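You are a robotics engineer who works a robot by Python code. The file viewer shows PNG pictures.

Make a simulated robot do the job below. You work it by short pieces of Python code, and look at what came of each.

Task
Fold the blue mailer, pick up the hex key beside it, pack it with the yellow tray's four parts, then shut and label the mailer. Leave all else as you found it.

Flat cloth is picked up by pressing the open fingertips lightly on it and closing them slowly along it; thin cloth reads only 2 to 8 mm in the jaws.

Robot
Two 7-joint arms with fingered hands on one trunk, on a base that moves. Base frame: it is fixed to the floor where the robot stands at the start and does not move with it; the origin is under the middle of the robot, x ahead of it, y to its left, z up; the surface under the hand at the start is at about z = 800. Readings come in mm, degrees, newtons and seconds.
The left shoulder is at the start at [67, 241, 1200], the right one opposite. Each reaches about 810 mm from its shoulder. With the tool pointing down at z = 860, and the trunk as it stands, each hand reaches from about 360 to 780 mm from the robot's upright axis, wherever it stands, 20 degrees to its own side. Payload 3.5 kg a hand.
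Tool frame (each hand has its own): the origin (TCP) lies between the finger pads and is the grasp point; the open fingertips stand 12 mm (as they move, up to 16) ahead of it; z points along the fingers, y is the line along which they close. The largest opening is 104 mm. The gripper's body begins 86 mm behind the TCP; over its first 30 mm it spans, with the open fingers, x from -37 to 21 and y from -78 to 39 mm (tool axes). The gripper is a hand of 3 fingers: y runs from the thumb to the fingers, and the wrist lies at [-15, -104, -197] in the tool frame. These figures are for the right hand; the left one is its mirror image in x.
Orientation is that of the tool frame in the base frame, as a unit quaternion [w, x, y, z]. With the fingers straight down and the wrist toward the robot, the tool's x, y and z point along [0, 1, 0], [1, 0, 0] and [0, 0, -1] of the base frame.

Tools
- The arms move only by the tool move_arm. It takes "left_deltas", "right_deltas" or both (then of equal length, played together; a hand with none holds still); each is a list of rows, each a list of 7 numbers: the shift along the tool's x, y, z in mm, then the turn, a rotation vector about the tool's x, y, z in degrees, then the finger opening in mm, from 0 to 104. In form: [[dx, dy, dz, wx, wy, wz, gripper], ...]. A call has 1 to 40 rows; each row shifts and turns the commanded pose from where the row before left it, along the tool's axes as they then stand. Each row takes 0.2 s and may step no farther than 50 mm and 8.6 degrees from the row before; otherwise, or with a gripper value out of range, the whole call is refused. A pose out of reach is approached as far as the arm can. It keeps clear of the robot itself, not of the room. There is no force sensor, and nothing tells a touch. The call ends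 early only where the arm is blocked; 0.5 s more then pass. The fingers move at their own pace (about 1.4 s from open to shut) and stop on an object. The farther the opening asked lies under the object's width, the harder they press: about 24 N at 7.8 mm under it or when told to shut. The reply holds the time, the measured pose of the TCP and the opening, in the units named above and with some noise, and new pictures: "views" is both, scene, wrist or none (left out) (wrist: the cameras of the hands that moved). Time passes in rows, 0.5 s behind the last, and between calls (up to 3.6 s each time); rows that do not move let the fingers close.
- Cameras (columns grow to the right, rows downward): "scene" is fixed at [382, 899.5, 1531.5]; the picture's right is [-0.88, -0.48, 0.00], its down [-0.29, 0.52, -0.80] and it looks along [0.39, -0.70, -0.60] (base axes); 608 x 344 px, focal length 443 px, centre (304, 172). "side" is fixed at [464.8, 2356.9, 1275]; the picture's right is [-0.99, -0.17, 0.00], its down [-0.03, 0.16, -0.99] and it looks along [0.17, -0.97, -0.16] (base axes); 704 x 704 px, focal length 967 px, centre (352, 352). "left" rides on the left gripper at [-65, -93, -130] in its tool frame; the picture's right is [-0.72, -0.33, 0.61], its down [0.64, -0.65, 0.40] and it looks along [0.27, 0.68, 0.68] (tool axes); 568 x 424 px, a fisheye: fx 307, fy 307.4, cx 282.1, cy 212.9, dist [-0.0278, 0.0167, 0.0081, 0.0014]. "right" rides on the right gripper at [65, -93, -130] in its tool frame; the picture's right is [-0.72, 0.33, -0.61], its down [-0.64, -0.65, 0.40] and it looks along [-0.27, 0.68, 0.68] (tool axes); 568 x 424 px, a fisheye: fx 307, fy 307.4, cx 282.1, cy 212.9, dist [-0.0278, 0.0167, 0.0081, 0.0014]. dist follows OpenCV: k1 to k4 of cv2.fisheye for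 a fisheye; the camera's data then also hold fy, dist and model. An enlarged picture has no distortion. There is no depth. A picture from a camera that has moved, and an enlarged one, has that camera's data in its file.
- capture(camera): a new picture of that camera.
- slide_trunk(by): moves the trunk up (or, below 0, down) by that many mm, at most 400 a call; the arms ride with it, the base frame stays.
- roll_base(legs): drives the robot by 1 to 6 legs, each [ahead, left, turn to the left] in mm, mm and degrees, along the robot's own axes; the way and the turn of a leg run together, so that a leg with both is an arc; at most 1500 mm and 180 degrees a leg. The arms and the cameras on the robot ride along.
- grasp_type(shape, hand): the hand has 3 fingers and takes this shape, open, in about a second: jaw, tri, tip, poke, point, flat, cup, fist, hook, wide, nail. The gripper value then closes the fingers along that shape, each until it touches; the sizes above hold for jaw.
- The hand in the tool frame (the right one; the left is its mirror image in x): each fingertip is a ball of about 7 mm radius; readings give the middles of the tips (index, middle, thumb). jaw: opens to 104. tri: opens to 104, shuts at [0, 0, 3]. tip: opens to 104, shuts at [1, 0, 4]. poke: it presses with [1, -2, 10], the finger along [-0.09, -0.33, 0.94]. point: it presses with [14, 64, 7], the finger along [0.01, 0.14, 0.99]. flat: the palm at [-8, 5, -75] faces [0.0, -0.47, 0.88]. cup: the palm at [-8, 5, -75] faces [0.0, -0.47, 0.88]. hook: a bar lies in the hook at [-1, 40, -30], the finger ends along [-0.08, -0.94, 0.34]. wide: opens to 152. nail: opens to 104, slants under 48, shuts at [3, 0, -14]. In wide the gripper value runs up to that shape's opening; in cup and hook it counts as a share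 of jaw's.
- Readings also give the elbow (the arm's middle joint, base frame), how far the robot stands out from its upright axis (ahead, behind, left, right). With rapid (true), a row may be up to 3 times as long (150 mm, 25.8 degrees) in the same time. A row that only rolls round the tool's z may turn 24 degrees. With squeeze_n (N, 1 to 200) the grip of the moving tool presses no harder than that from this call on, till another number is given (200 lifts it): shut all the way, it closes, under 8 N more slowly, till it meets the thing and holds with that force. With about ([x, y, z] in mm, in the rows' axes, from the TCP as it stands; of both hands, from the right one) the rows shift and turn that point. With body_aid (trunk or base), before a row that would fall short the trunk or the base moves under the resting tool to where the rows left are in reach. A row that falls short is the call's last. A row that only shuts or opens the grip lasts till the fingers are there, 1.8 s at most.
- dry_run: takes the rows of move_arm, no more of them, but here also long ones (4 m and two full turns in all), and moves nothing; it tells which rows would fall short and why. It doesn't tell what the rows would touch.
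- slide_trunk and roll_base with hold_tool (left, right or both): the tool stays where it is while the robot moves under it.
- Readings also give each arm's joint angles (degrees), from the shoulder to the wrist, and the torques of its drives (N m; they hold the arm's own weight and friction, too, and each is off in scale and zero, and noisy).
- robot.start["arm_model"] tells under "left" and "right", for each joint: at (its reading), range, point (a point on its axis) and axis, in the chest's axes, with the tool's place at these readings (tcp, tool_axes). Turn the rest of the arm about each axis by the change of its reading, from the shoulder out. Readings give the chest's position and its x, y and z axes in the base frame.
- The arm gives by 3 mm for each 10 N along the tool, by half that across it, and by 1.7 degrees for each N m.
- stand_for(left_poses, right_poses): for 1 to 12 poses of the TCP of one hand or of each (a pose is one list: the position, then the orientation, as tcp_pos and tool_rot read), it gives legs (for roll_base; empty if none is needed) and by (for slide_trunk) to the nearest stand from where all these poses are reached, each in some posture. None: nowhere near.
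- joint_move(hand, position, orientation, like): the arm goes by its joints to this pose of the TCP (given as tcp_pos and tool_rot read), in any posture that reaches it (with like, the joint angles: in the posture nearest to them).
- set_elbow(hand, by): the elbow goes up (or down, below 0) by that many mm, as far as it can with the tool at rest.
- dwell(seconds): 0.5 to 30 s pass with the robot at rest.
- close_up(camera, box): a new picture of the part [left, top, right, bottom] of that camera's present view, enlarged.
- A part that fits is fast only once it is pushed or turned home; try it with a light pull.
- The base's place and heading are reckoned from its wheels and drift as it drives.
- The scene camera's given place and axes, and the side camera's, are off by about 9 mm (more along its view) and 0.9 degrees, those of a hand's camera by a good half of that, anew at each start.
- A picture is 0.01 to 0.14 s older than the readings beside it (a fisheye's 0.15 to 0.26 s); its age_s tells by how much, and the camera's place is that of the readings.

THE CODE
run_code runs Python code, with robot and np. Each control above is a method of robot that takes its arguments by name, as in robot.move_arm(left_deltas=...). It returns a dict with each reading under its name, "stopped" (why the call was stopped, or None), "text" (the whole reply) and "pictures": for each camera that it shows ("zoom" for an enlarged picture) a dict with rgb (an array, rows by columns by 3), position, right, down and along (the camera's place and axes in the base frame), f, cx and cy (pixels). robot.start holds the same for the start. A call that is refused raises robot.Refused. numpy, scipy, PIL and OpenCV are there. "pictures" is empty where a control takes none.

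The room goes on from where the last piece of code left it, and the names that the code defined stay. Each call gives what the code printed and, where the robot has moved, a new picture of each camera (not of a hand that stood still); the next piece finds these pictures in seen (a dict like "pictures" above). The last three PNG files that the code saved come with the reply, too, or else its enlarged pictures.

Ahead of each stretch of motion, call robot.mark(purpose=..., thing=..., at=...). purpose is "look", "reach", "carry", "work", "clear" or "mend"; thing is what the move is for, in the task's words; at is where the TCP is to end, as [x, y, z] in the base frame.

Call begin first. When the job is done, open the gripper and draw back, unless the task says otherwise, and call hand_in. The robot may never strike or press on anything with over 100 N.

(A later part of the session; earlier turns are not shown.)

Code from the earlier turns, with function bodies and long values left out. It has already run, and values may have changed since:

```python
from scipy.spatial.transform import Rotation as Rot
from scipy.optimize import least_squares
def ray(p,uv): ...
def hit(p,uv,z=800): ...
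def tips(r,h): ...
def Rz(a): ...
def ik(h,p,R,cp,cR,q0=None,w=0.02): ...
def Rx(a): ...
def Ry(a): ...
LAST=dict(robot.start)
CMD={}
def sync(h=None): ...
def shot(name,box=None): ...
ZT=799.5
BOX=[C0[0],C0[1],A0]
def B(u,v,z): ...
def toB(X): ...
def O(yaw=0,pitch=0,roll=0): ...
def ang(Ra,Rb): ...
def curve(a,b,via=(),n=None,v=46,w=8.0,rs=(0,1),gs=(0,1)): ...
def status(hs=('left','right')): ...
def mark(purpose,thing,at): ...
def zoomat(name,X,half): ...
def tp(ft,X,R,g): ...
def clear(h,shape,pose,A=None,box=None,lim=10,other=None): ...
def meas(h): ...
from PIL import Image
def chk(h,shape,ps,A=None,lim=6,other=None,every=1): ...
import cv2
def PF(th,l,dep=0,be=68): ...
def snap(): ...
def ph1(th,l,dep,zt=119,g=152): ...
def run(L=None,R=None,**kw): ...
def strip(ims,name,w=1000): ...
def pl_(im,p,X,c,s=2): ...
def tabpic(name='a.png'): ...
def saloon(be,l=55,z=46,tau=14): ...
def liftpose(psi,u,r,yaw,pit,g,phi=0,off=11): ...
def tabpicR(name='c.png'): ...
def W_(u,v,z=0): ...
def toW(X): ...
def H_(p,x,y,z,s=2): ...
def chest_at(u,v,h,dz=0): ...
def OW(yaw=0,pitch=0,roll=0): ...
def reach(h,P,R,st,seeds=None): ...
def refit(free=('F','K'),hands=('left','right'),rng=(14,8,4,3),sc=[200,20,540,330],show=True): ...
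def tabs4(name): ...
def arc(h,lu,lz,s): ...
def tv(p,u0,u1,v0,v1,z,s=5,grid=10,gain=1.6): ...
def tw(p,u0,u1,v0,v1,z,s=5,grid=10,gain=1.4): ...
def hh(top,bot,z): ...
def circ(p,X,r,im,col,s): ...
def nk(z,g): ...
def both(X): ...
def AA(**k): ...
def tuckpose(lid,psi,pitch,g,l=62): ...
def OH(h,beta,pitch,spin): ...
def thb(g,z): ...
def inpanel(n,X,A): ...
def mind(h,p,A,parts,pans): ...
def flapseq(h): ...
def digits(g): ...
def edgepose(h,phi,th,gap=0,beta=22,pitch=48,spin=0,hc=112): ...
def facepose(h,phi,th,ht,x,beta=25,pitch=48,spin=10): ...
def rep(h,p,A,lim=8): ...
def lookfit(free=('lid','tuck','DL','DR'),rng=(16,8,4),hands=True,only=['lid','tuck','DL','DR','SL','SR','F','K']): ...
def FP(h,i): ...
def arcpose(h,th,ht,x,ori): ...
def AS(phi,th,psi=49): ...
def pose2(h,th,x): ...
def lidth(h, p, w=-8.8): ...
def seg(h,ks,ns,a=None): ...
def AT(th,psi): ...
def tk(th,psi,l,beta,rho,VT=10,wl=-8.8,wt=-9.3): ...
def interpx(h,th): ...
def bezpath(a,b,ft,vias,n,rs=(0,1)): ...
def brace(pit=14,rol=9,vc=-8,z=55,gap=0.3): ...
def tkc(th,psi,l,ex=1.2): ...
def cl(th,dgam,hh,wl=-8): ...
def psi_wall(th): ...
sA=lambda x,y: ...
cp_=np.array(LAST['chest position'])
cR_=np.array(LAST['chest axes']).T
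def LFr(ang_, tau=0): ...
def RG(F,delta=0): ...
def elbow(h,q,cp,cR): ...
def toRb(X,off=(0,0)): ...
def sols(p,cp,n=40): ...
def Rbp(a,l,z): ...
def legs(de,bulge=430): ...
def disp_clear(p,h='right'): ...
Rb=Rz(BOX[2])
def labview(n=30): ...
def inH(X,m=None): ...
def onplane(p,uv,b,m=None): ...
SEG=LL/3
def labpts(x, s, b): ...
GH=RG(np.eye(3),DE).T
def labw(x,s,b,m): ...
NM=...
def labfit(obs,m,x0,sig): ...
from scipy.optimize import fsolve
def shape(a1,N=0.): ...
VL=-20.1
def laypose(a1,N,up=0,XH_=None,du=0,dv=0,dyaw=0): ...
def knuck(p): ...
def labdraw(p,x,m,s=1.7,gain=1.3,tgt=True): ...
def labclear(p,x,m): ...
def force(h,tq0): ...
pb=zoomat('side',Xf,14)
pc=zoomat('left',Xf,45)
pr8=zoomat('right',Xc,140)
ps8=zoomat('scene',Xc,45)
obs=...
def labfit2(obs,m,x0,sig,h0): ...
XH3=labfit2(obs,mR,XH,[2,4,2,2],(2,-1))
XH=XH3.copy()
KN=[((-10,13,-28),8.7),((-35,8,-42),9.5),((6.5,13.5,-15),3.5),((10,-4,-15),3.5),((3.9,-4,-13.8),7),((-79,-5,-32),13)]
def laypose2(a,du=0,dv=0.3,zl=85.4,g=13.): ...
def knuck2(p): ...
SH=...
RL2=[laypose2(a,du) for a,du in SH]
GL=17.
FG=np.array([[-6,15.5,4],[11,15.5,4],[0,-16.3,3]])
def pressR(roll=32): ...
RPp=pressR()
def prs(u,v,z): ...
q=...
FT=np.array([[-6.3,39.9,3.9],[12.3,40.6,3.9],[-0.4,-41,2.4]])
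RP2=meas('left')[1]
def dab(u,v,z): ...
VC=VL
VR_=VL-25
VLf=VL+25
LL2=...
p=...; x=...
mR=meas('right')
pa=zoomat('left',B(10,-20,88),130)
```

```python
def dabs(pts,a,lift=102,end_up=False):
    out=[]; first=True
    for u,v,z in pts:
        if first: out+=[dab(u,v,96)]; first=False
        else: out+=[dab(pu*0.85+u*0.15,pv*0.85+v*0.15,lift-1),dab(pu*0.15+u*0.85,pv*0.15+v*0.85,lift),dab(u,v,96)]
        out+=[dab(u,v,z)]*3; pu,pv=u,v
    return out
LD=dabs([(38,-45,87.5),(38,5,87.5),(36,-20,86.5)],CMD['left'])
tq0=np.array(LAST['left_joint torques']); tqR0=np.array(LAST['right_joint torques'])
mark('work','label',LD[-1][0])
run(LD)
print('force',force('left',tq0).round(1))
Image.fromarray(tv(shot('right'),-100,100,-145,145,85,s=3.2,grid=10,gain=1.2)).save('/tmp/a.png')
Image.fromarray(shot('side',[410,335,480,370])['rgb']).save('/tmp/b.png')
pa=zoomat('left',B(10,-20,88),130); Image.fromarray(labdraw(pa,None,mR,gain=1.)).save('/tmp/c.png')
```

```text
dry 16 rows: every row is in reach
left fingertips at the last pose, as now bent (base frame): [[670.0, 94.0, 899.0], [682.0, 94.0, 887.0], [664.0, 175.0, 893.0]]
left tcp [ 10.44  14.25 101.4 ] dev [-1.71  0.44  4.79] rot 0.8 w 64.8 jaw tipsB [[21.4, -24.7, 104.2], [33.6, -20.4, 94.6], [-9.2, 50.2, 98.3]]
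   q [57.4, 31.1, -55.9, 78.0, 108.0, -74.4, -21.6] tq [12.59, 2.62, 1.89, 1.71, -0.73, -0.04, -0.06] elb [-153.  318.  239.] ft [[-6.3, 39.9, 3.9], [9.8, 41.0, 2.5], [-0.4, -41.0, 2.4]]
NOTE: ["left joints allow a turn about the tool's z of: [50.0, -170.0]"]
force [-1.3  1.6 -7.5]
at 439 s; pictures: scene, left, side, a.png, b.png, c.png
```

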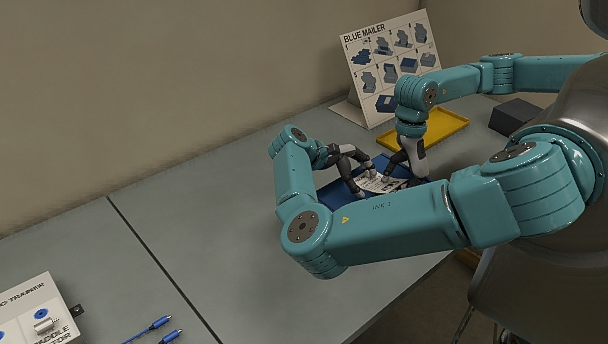

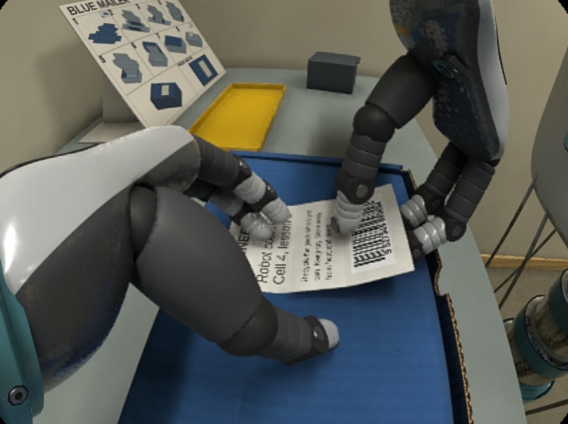

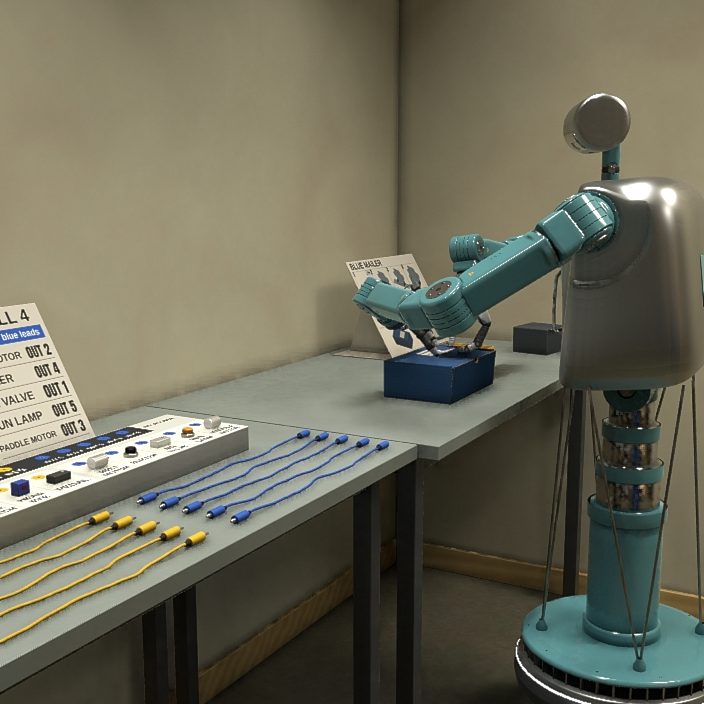

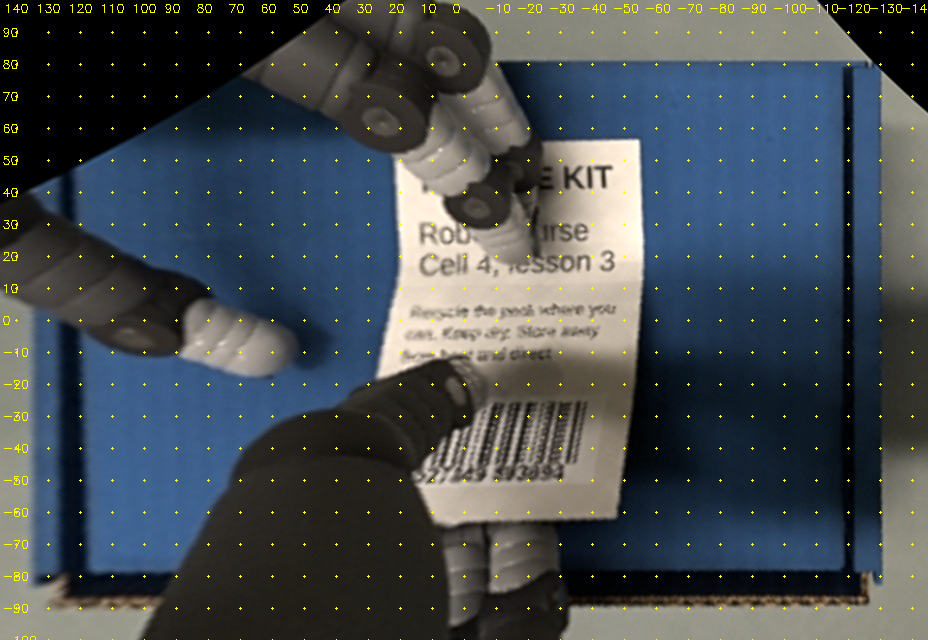

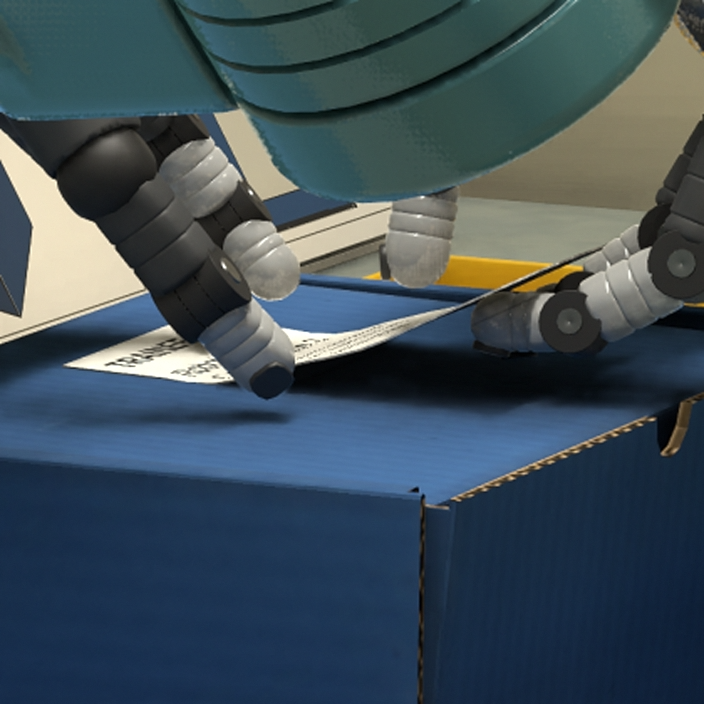

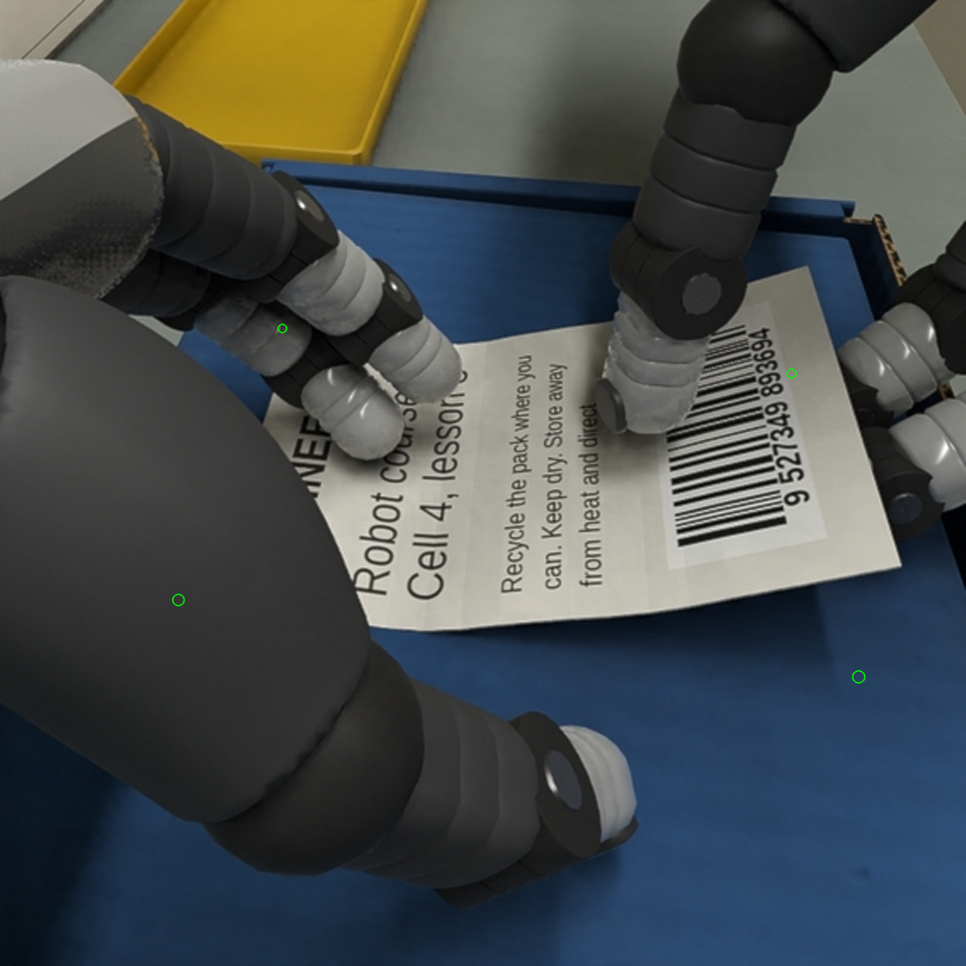

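```python
c=CMD['right']
RW=[(c[0]+Rb@np.array([du,0,dz]),c[1],13.) for du,dz in ((-4,0.5),(-10,1),(-18,2),(-27,4),(-36,9))]
chk('right','jaw',RW,AT(91,90),lim=4)
mark('clear','label',RW[-1][0])
run(None,RW)
Image.fromarray(tv(shot('right'),-100,100,-145,145,85,s=3.2,grid=10,gain=1.2)).save('/tmp/a.png')
Image.fromarray(shot('side',[410,335,490,375])['rgb']).save('/tmp/b.png')
pa=zoomat('left',B(0,-20,88),130); Image.fromarray(labdraw(pa,None,mR,gain=1.)).save('/tmp/c.png')
```

```text
dry 5 rows: every row is in reach
right fingertips at the last pose, as now bent (base frame): [[577.0, 127.0, 905.0], [580.0, 144.0, 909.0], [601.0, 127.0, 921.0]]
right tcp [-67.7  -17.57 117.5 ] dev [-0.15  0.29  0.33] rot 0.4 w 15.1 wide tipsB [[-77.4, -22.6, 107.4], [-79.4, -7.0, 109.7], [-53.8, -16.1, 122.2]]
   q [76.7, 11.0, -81.8, 108.6, -101.4, 88.5, 83.6] tq [11.4, -0.63, 5.36, 0.53, 0.3, -0.17, 0.16] elb [ -77. -329.  298.] ft [[5.1, 13.8, 2.4], [-10.8, 13.4, 3.9], [0.3, -14.4, 3.1]]
NOTE: ["right joints allow a turn about the tool's z of: [110.0, -90.0]"]
at 440 s; pictures: scene, right, side, a.png, b.png, c.png
```

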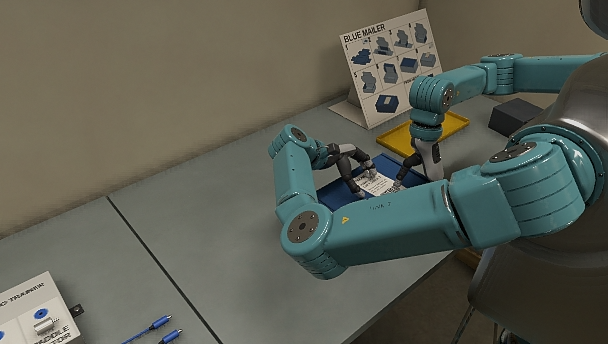

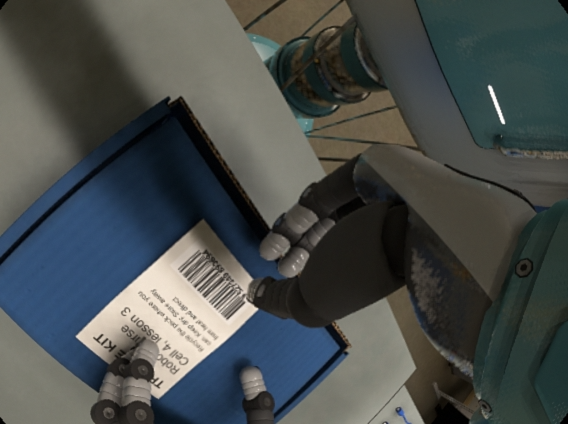

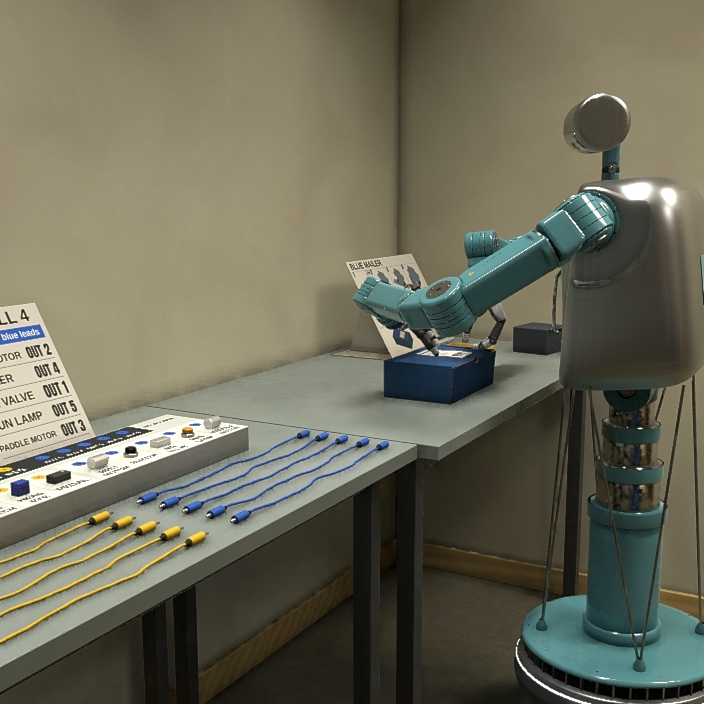

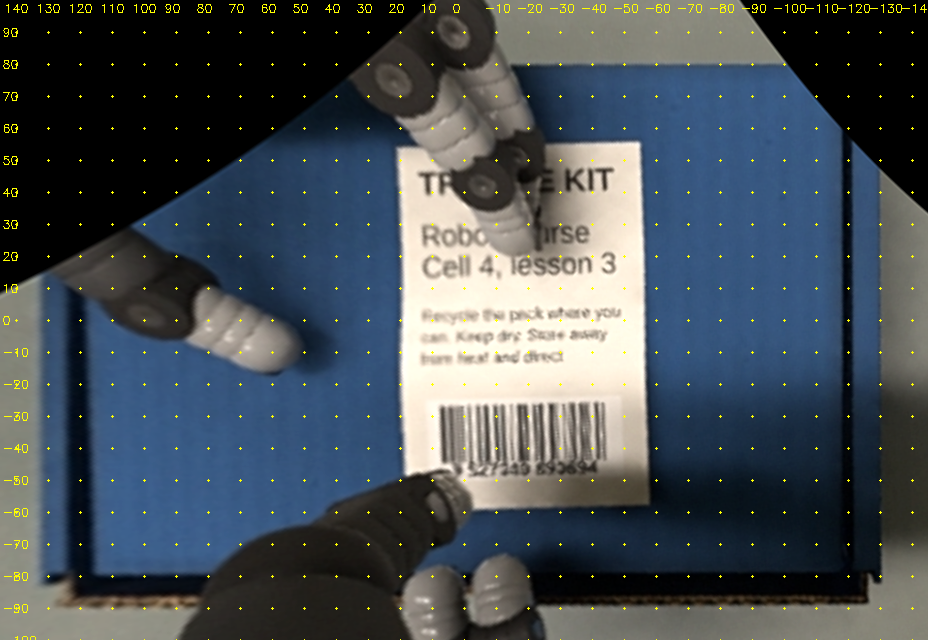

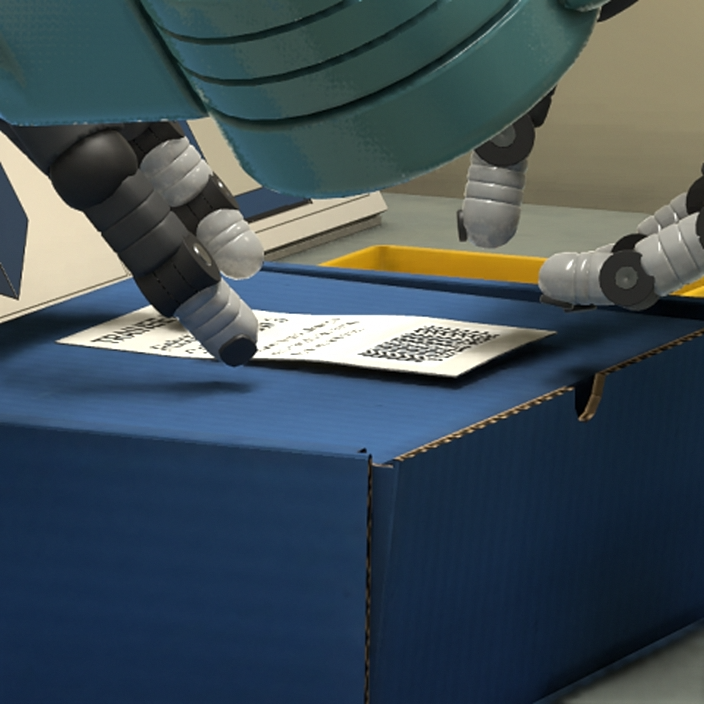

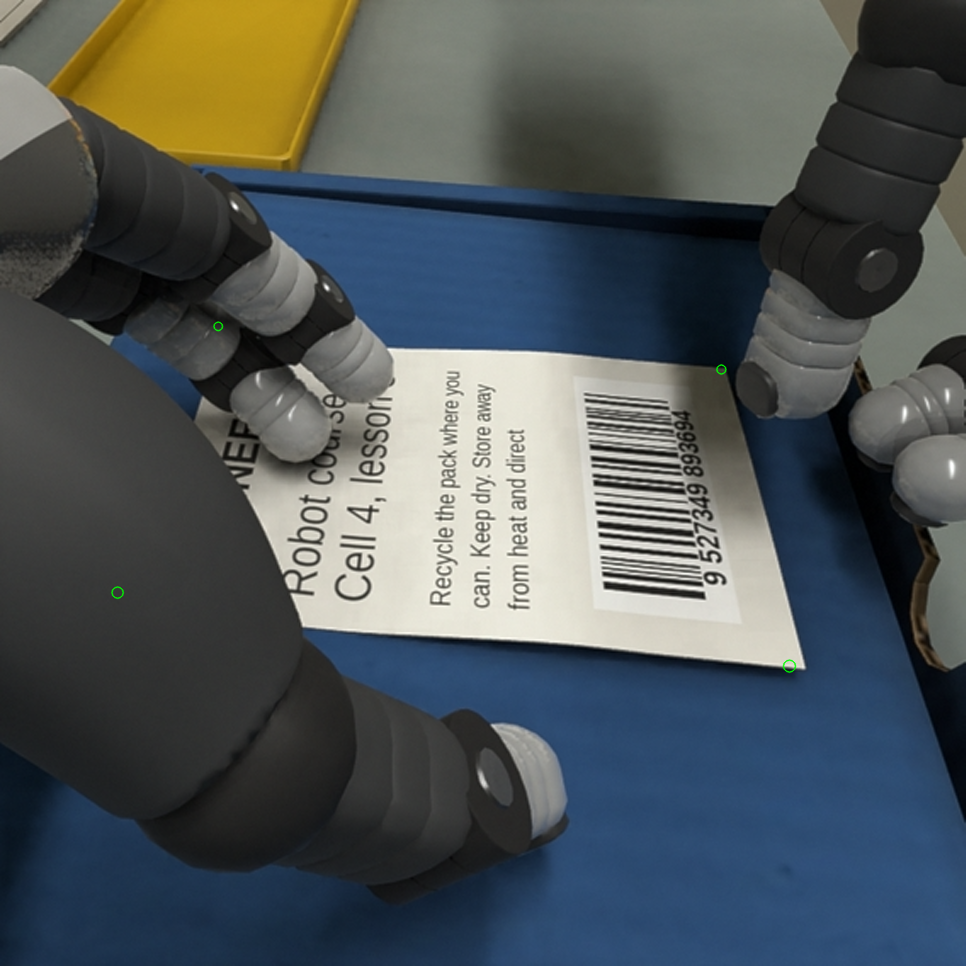

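```python
c=CMD['right']; PK=(B(-40,-240,225),Rz(15)@c[1],90.)
RR=curve(c,PK,via=[c[0]+Rb@np.array([-8,-10,55.]),B(-65,-130,215)],v=45,w=6,gs=(0.25,0.9))
pts=[(0,5,86.3),(0,-20,86.3),(0,-45,86.3),(-37,-46,84.5),(-37,-21,84.5),(-37,4,84.5)]
LD=[dab(32,-17,101),dab(18,-6,104),dab(4,3,102)]+dabs(pts,None,lift=101)
for i,p in enumerate(RR):
    cc=clear('right','jaw',p,AT(90.5,90),lim=10,other=('left','jaw',LD[min(i,len(LD)-1)])); print(i,toB(p[0]).round(),cc); assert all(v>5 for v in cc.values())
for l in LD[len(RR):]:
    cc=clear('left','jaw',l,AT(91,90),lim=0,other=('right','jaw',PK)); assert all(k in('mid:lid','thb:lid') for k in cc),cc
print(len(LD),clear('left','jaw',dab(-37,4,90.5),AT(91.5,90),lim=10),clear('left','jaw',dab(-37,-46,90.5),AT(91.5,90),lim=10))
mark('work','label',LD[-1][0])
run(LD,RR)
print('force',force('left',tq0).round(1))
Image.fromarray(shot('side',[410,335,490,375])['rgb']).save('/tmp/b.png')
pa=zoomat('left',B(-10,-20,88),150); Image.fromarray(labdraw(pa,None,mR,gain=1.)).save('/tmp/c.png')
```

```text
0 [-69. -23. 131.] {}
1 [-70. -35. 150.] {}
2 [-69. -58. 169.] {}
3 [-66. -91. 188.] {}
4 [ -61. -131.  203.] {}
5 [ -54. -173.  215.] {}
6 [ -46. -211.  222.] {}
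7 [ -40. -240.  225.] {}
37 {'mid:lid': 0.9, 'thb:F': 7.3, 'thb:lid': 7.6, 'thb:tuck': 9.1} {'mid:lid': 0.9, 'thb:F': 7.3, 'thb:lid': 7.6, 'thb:tuck': 9.1}
dry 37 rows: every row is in reach
left fingertips at the last pose, as now bent (base frame): [[608.0, 140.0, 896.0], [621.0, 142.0, 885.0], [603.0, 221.0, 891.0]]
right fingertips at the last pose, as now bent (base frame): [[532.0, -95.0, 1013.0], [531.0, -78.0, 1017.0], [556.0, -89.0, 1029.0]]
left tcp [-61.62  38.17  98.  ] dev [-0.76  0.35  3.39] rot 1.0 w 64.6 jaw tipsB [[-50.7, -0.8, 101.0], [-40.8, 4.6, 91.5], [-81.3, 74.1, 94.7]]
   q [49.5, 44.0, -55.9, 98.7, 108.7, -67.7, -16.9] tq [9.0, 5.29, 1.85, 1.29, -0.99, -0.2, -0.09] elb [-200.  374.  237.] ft [[-6.3, 39.9, 3.9], [8.4, 39.0, 3.4], [-0.4, -41.0, 2.4]]
right tcp [ -42.35 -240.8   224.  ] dev [-2.35 -0.8  -1.  ] rot 0.1 w 88.2 wide tipsB [[-80.1, -258.5, 192.2], [-88.3, -244.8, 196.1], [1.3, -224.2, 248.8]]
   q [82.3, 50.7, -62.9, 123.5, -76.6, 102.9, 47.6] tq [9.69, 2.06, 4.96, -0.71, 0.26, 0.01, 0.2] elb [-152. -515.  359.] ft [[5.7, 51.9, 5.0], [-10.7, 52.7, 4.1], [-0.7, -52.8, 2.6]]
NOTE: ["left joints allow a turn about the tool's z of: [110.0, -210.0]", "right joints allow a turn about the tool's z of: [130.0, -60.0]"]
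force [ -4.1   6.4 -11.3]
at 448 s; pictures: scene, right, left, side, b.png, c.png
```

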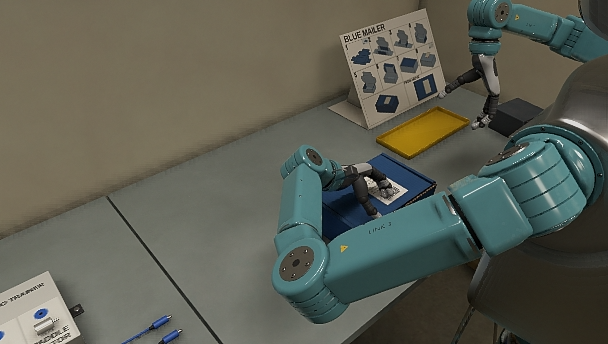

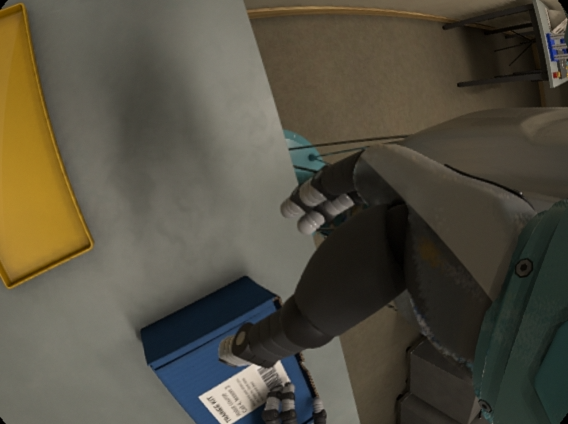

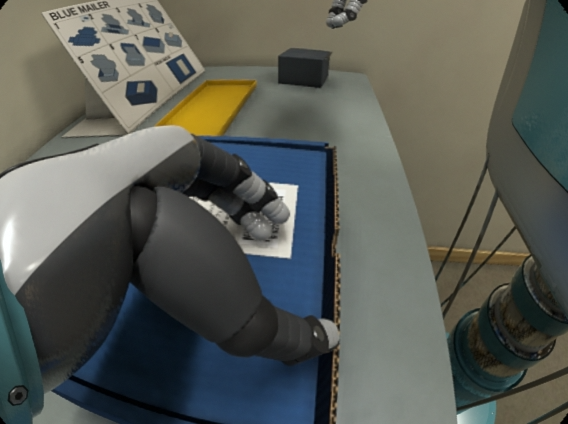

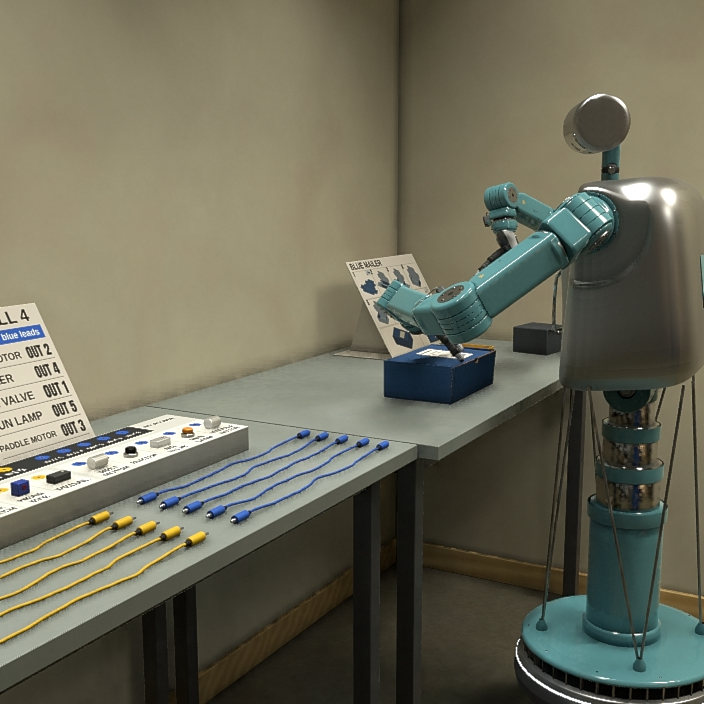

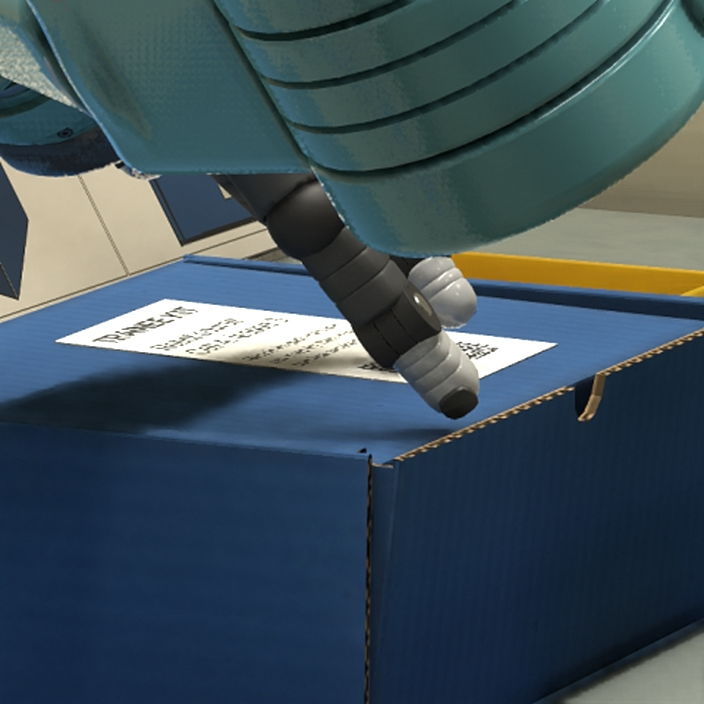

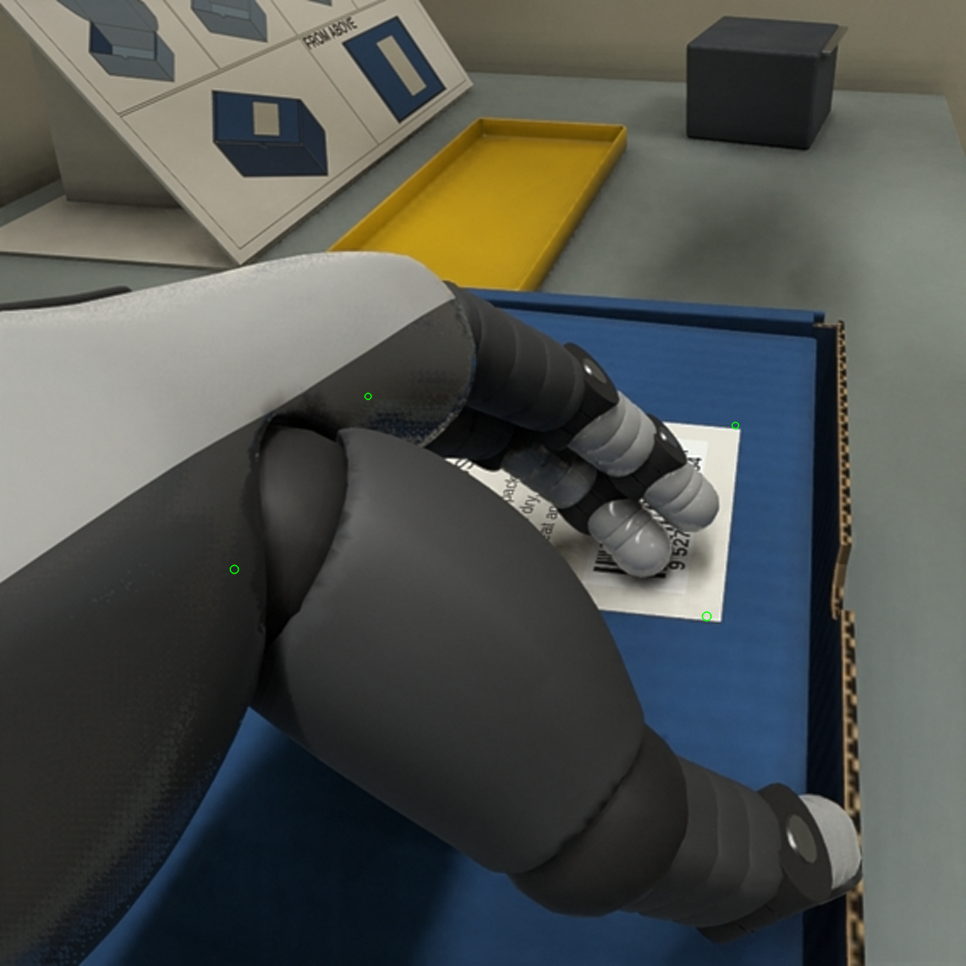

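```python
c=CMD['left']; PKL=(B(-20,215,235),Rz(12)@c[1],95.)
LW=[(c[0]+[0,0,14],c[1],66.)]; LW+=curve(LW[0],PKL,via=[c[0]+[0,0,85],B(-40,140,220)],v=45,w=6,gs=(0.2,0.9))
chk('left','jaw',LW,AT(91,90),lim=6)
mark('clear','blue mailer',PKL[0])
run(LW)
Image.fromarray(shot('side',[375,325,505,415])['rgb']).save('/tmp/b.png')
pa=zoomat('left',B(0,0,70),130); Image.fromarray(labdraw(pa,None,mR,gain=1.2,tgt=False)).save('/tmp/c.png')
Image.fromarray(np.vstack([tv(shot(n),-100,100,-145,145,85,s=3,grid=20,gain=1.3) for n in ('right','left')])).save('/tmp/a.png')
```

```text
dry 8 rows: every row is in reach
left fingertips at the last pose, as now bent (base frame): [[712.0, 296.0, 1036.0], [723.0, 301.0, 1027.0], [689.0, 374.0, 1031.0]]
left tcp [-20.97 216.26 232.7 ] dev [-0.97  1.26 -2.3 ] rot 0.3 w 94.9 jaw tipsB [[6.2, 169.2, 235.7], [16.8, 177.1, 223.7], [-56.6, 259.0, 228.5]]
   q [56.3, 64.9, -40.9, 91.6, 126.5, -84.8, -17.9] tq [13.05, 6.4, 3.9, 1.48, 0.77, 0.28, 0.15] elb [-245.  446.  326.] ft [[-6.6, 53.9, 3.9], [11.3, 53.8, 3.9], [0.4, -55.7, 3.2]]
NOTE: ["left joints allow a turn about the tool's z of: [60.0, -180.0]"]
at 450 s; pictures: scene, left, side, b.png, c.png, a.png
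```

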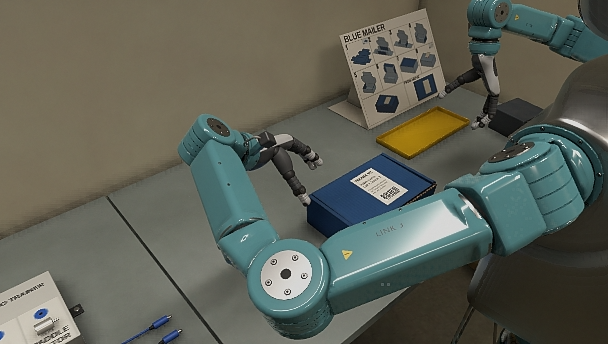

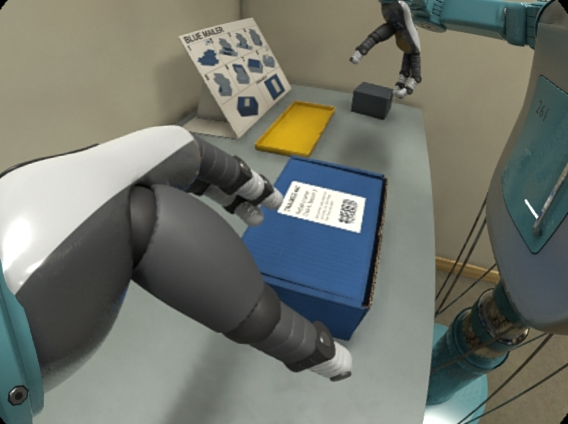

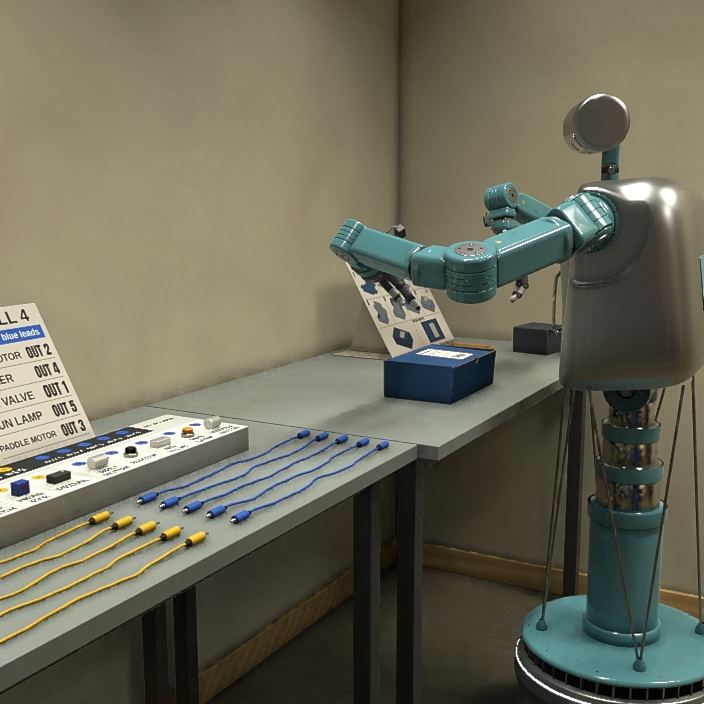

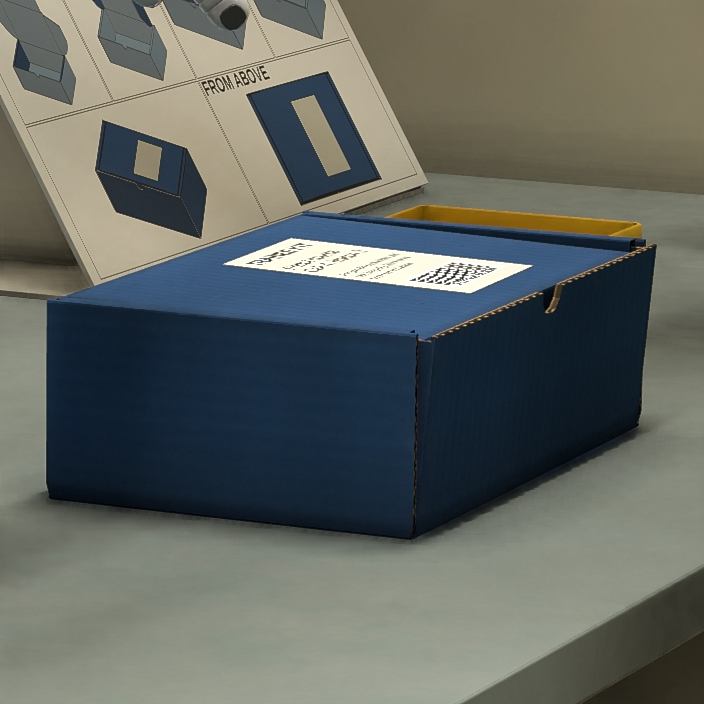

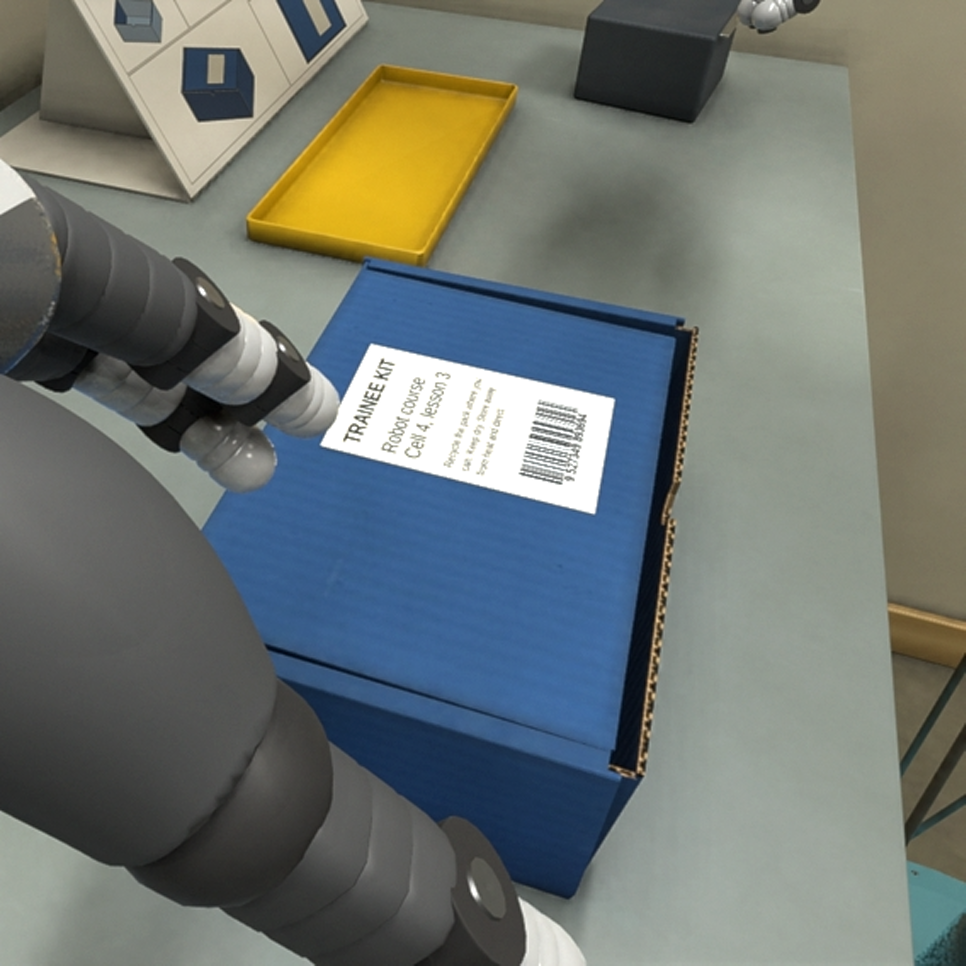

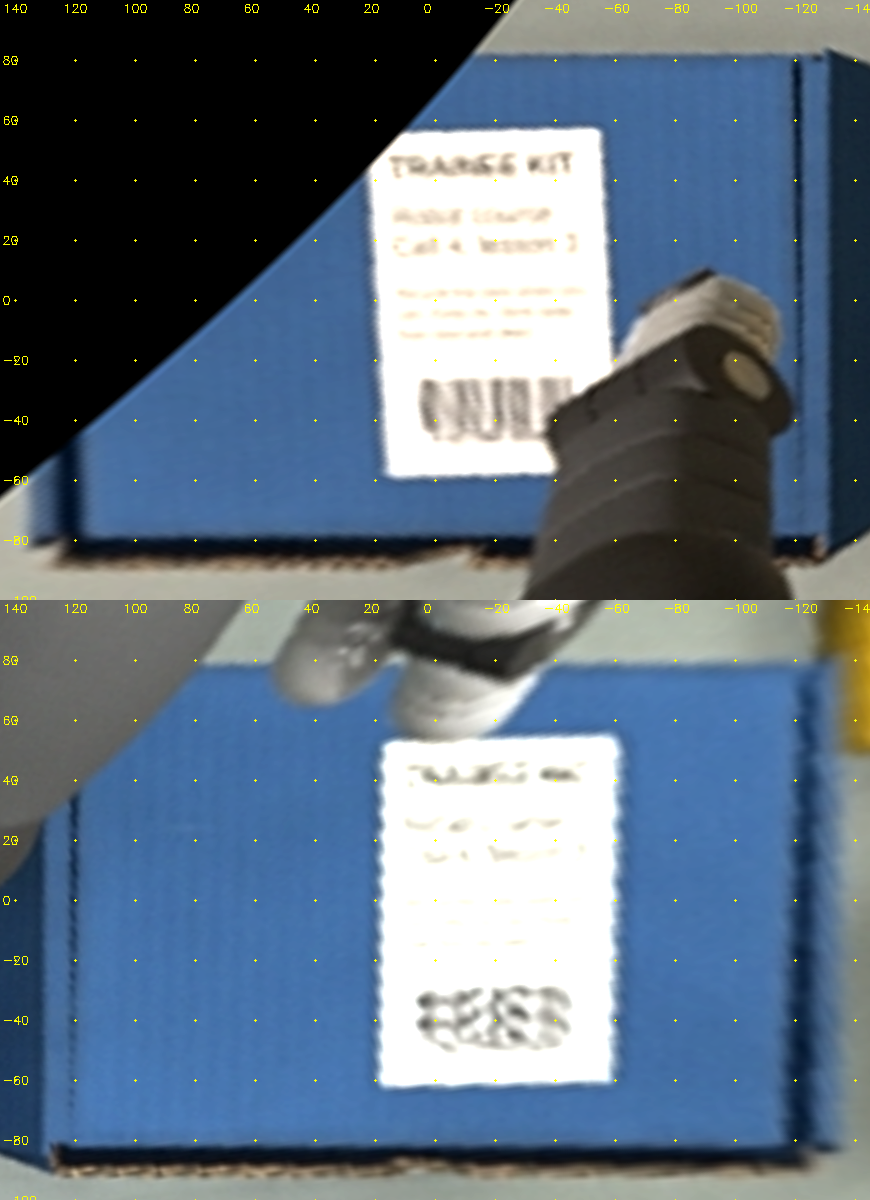

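```python
Image.fromarray(shot('side',[412,340,478,364])['rgb']).save('/tmp/b.png')
st=robot.start['pictures']; 
now=shot('scene'); a0=np.asarray(st['scene']['rgb']); a1=np.asarray(now['rgb'])
Image.fromarray(cv2.resize(np.clip(np.vstack([a0,a1])*1.3,0,255).astype(np.uint8),None,fx=1.8,fy=1.8,interpolation=cv2.INTER_CUBIC)).save('/tmp/a.png')
pa=zoomat('left',B(0,-20,85),62); Image.fromarray(cv2.resize(np.asarray(pa['rgb']),None,fx=1.7,fy=1.7,interpolation=cv2.INTER_CUBIC)).save('/tmp/c.png')
status()
```

```text
left tcp [-20.97 216.26 232.7 ] dev [-0.97  1.26 -2.3 ] rot 0.3 w 94.9 jaw tipsB [[6.2, 169.2, 235.7], [16.8, 177.1, 223.7], [-56.6, 259.0, 228.5]]
   q [56.3, 64.9, -40.9, 91.6, 126.5, -84.8, -17.9] tq [13.05, 6.4, 3.9, 1.48, 0.77, 0.28, 0.15] elb [-245.  446.  326.] ft [[-6.6, 53.9, 3.9], [11.3, 53.8, 3.9], [0.4, -55.7, 3.2]]
right tcp [ -41.81 -240.83  223.9 ] dev [-1.81 -0.83 -1.1 ] rot 0.3 w 88.2 wide tipsB [[-79.6, -258.4, 192.1], [-87.7, -244.7, 195.9], [1.8, -224.3, 248.8]]
   q [82.4, 50.7, -62.9, 123.5, -76.6, 103.0, 47.6] tq [9.94, 1.72, 5.08, -0.62, 0.2, 0.02, 0.18] elb [-152. -515.  359.] ft [[5.7, 51.9, 5.0], [-10.7, 52.7, 4.1], [-0.7, -52.8, 2.6]]
at 450 s; pictures: b.png, a.png, c.png
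```

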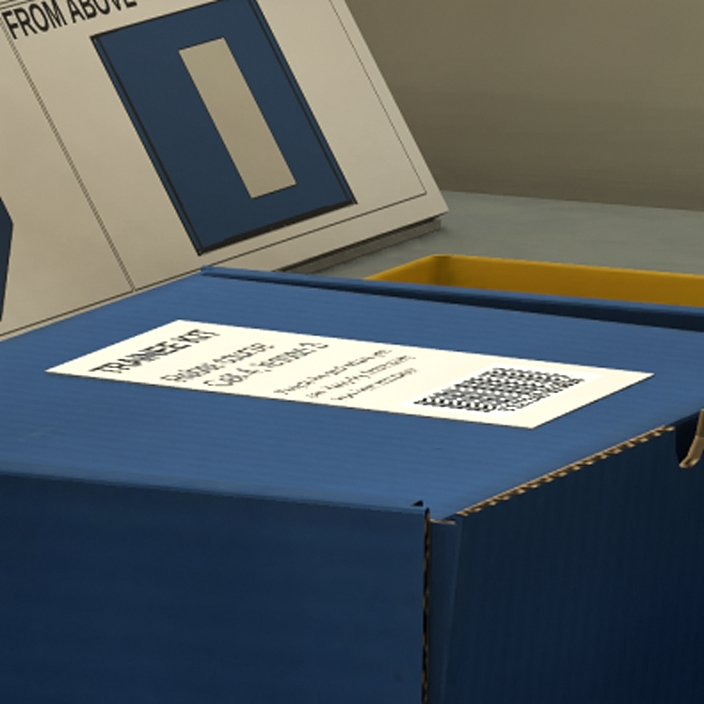

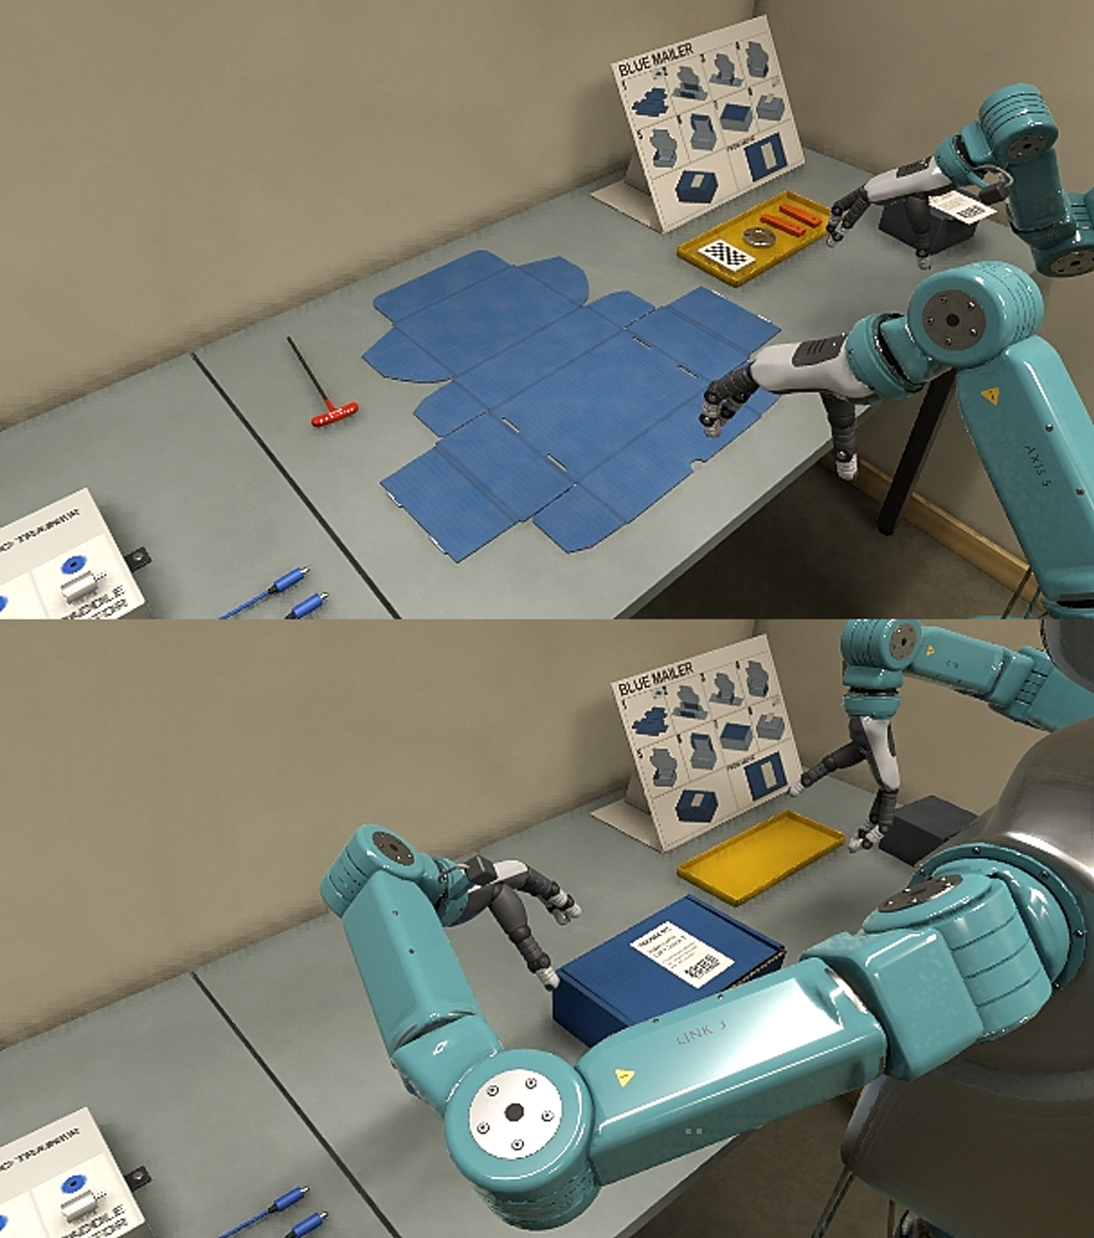

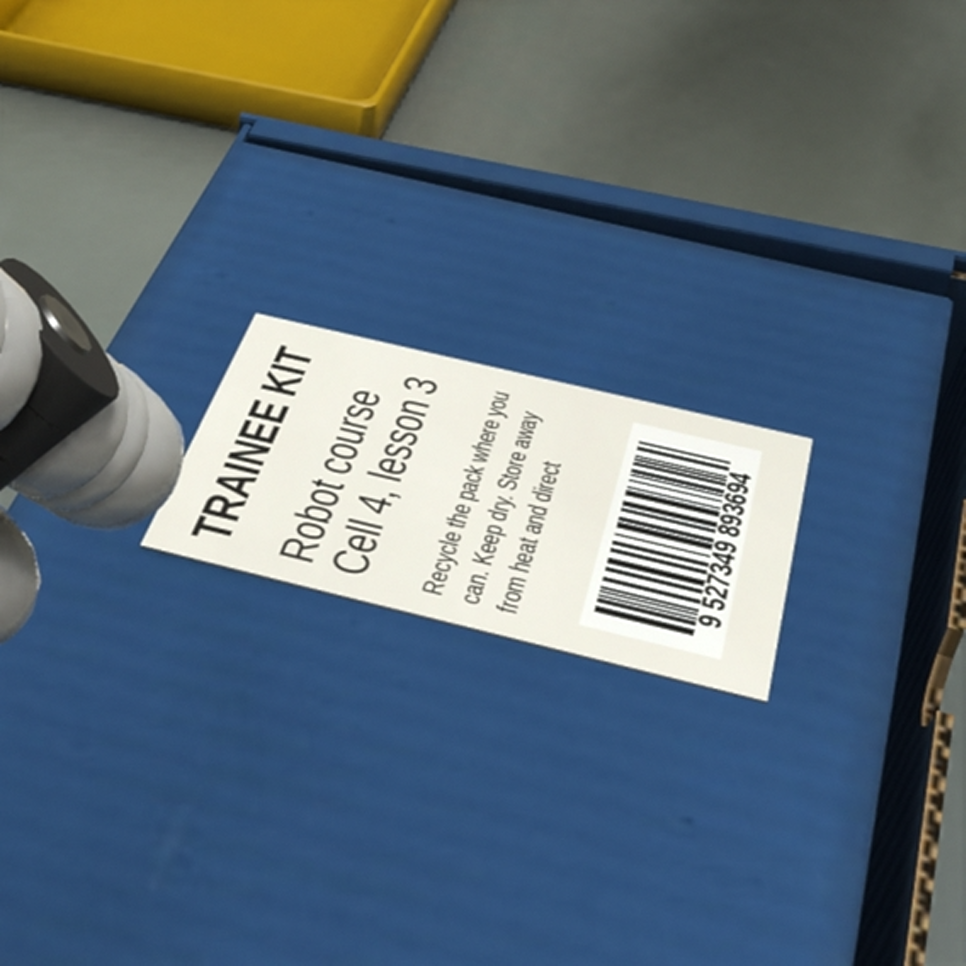

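Request:
hand_in()

```text
Handed in.
```

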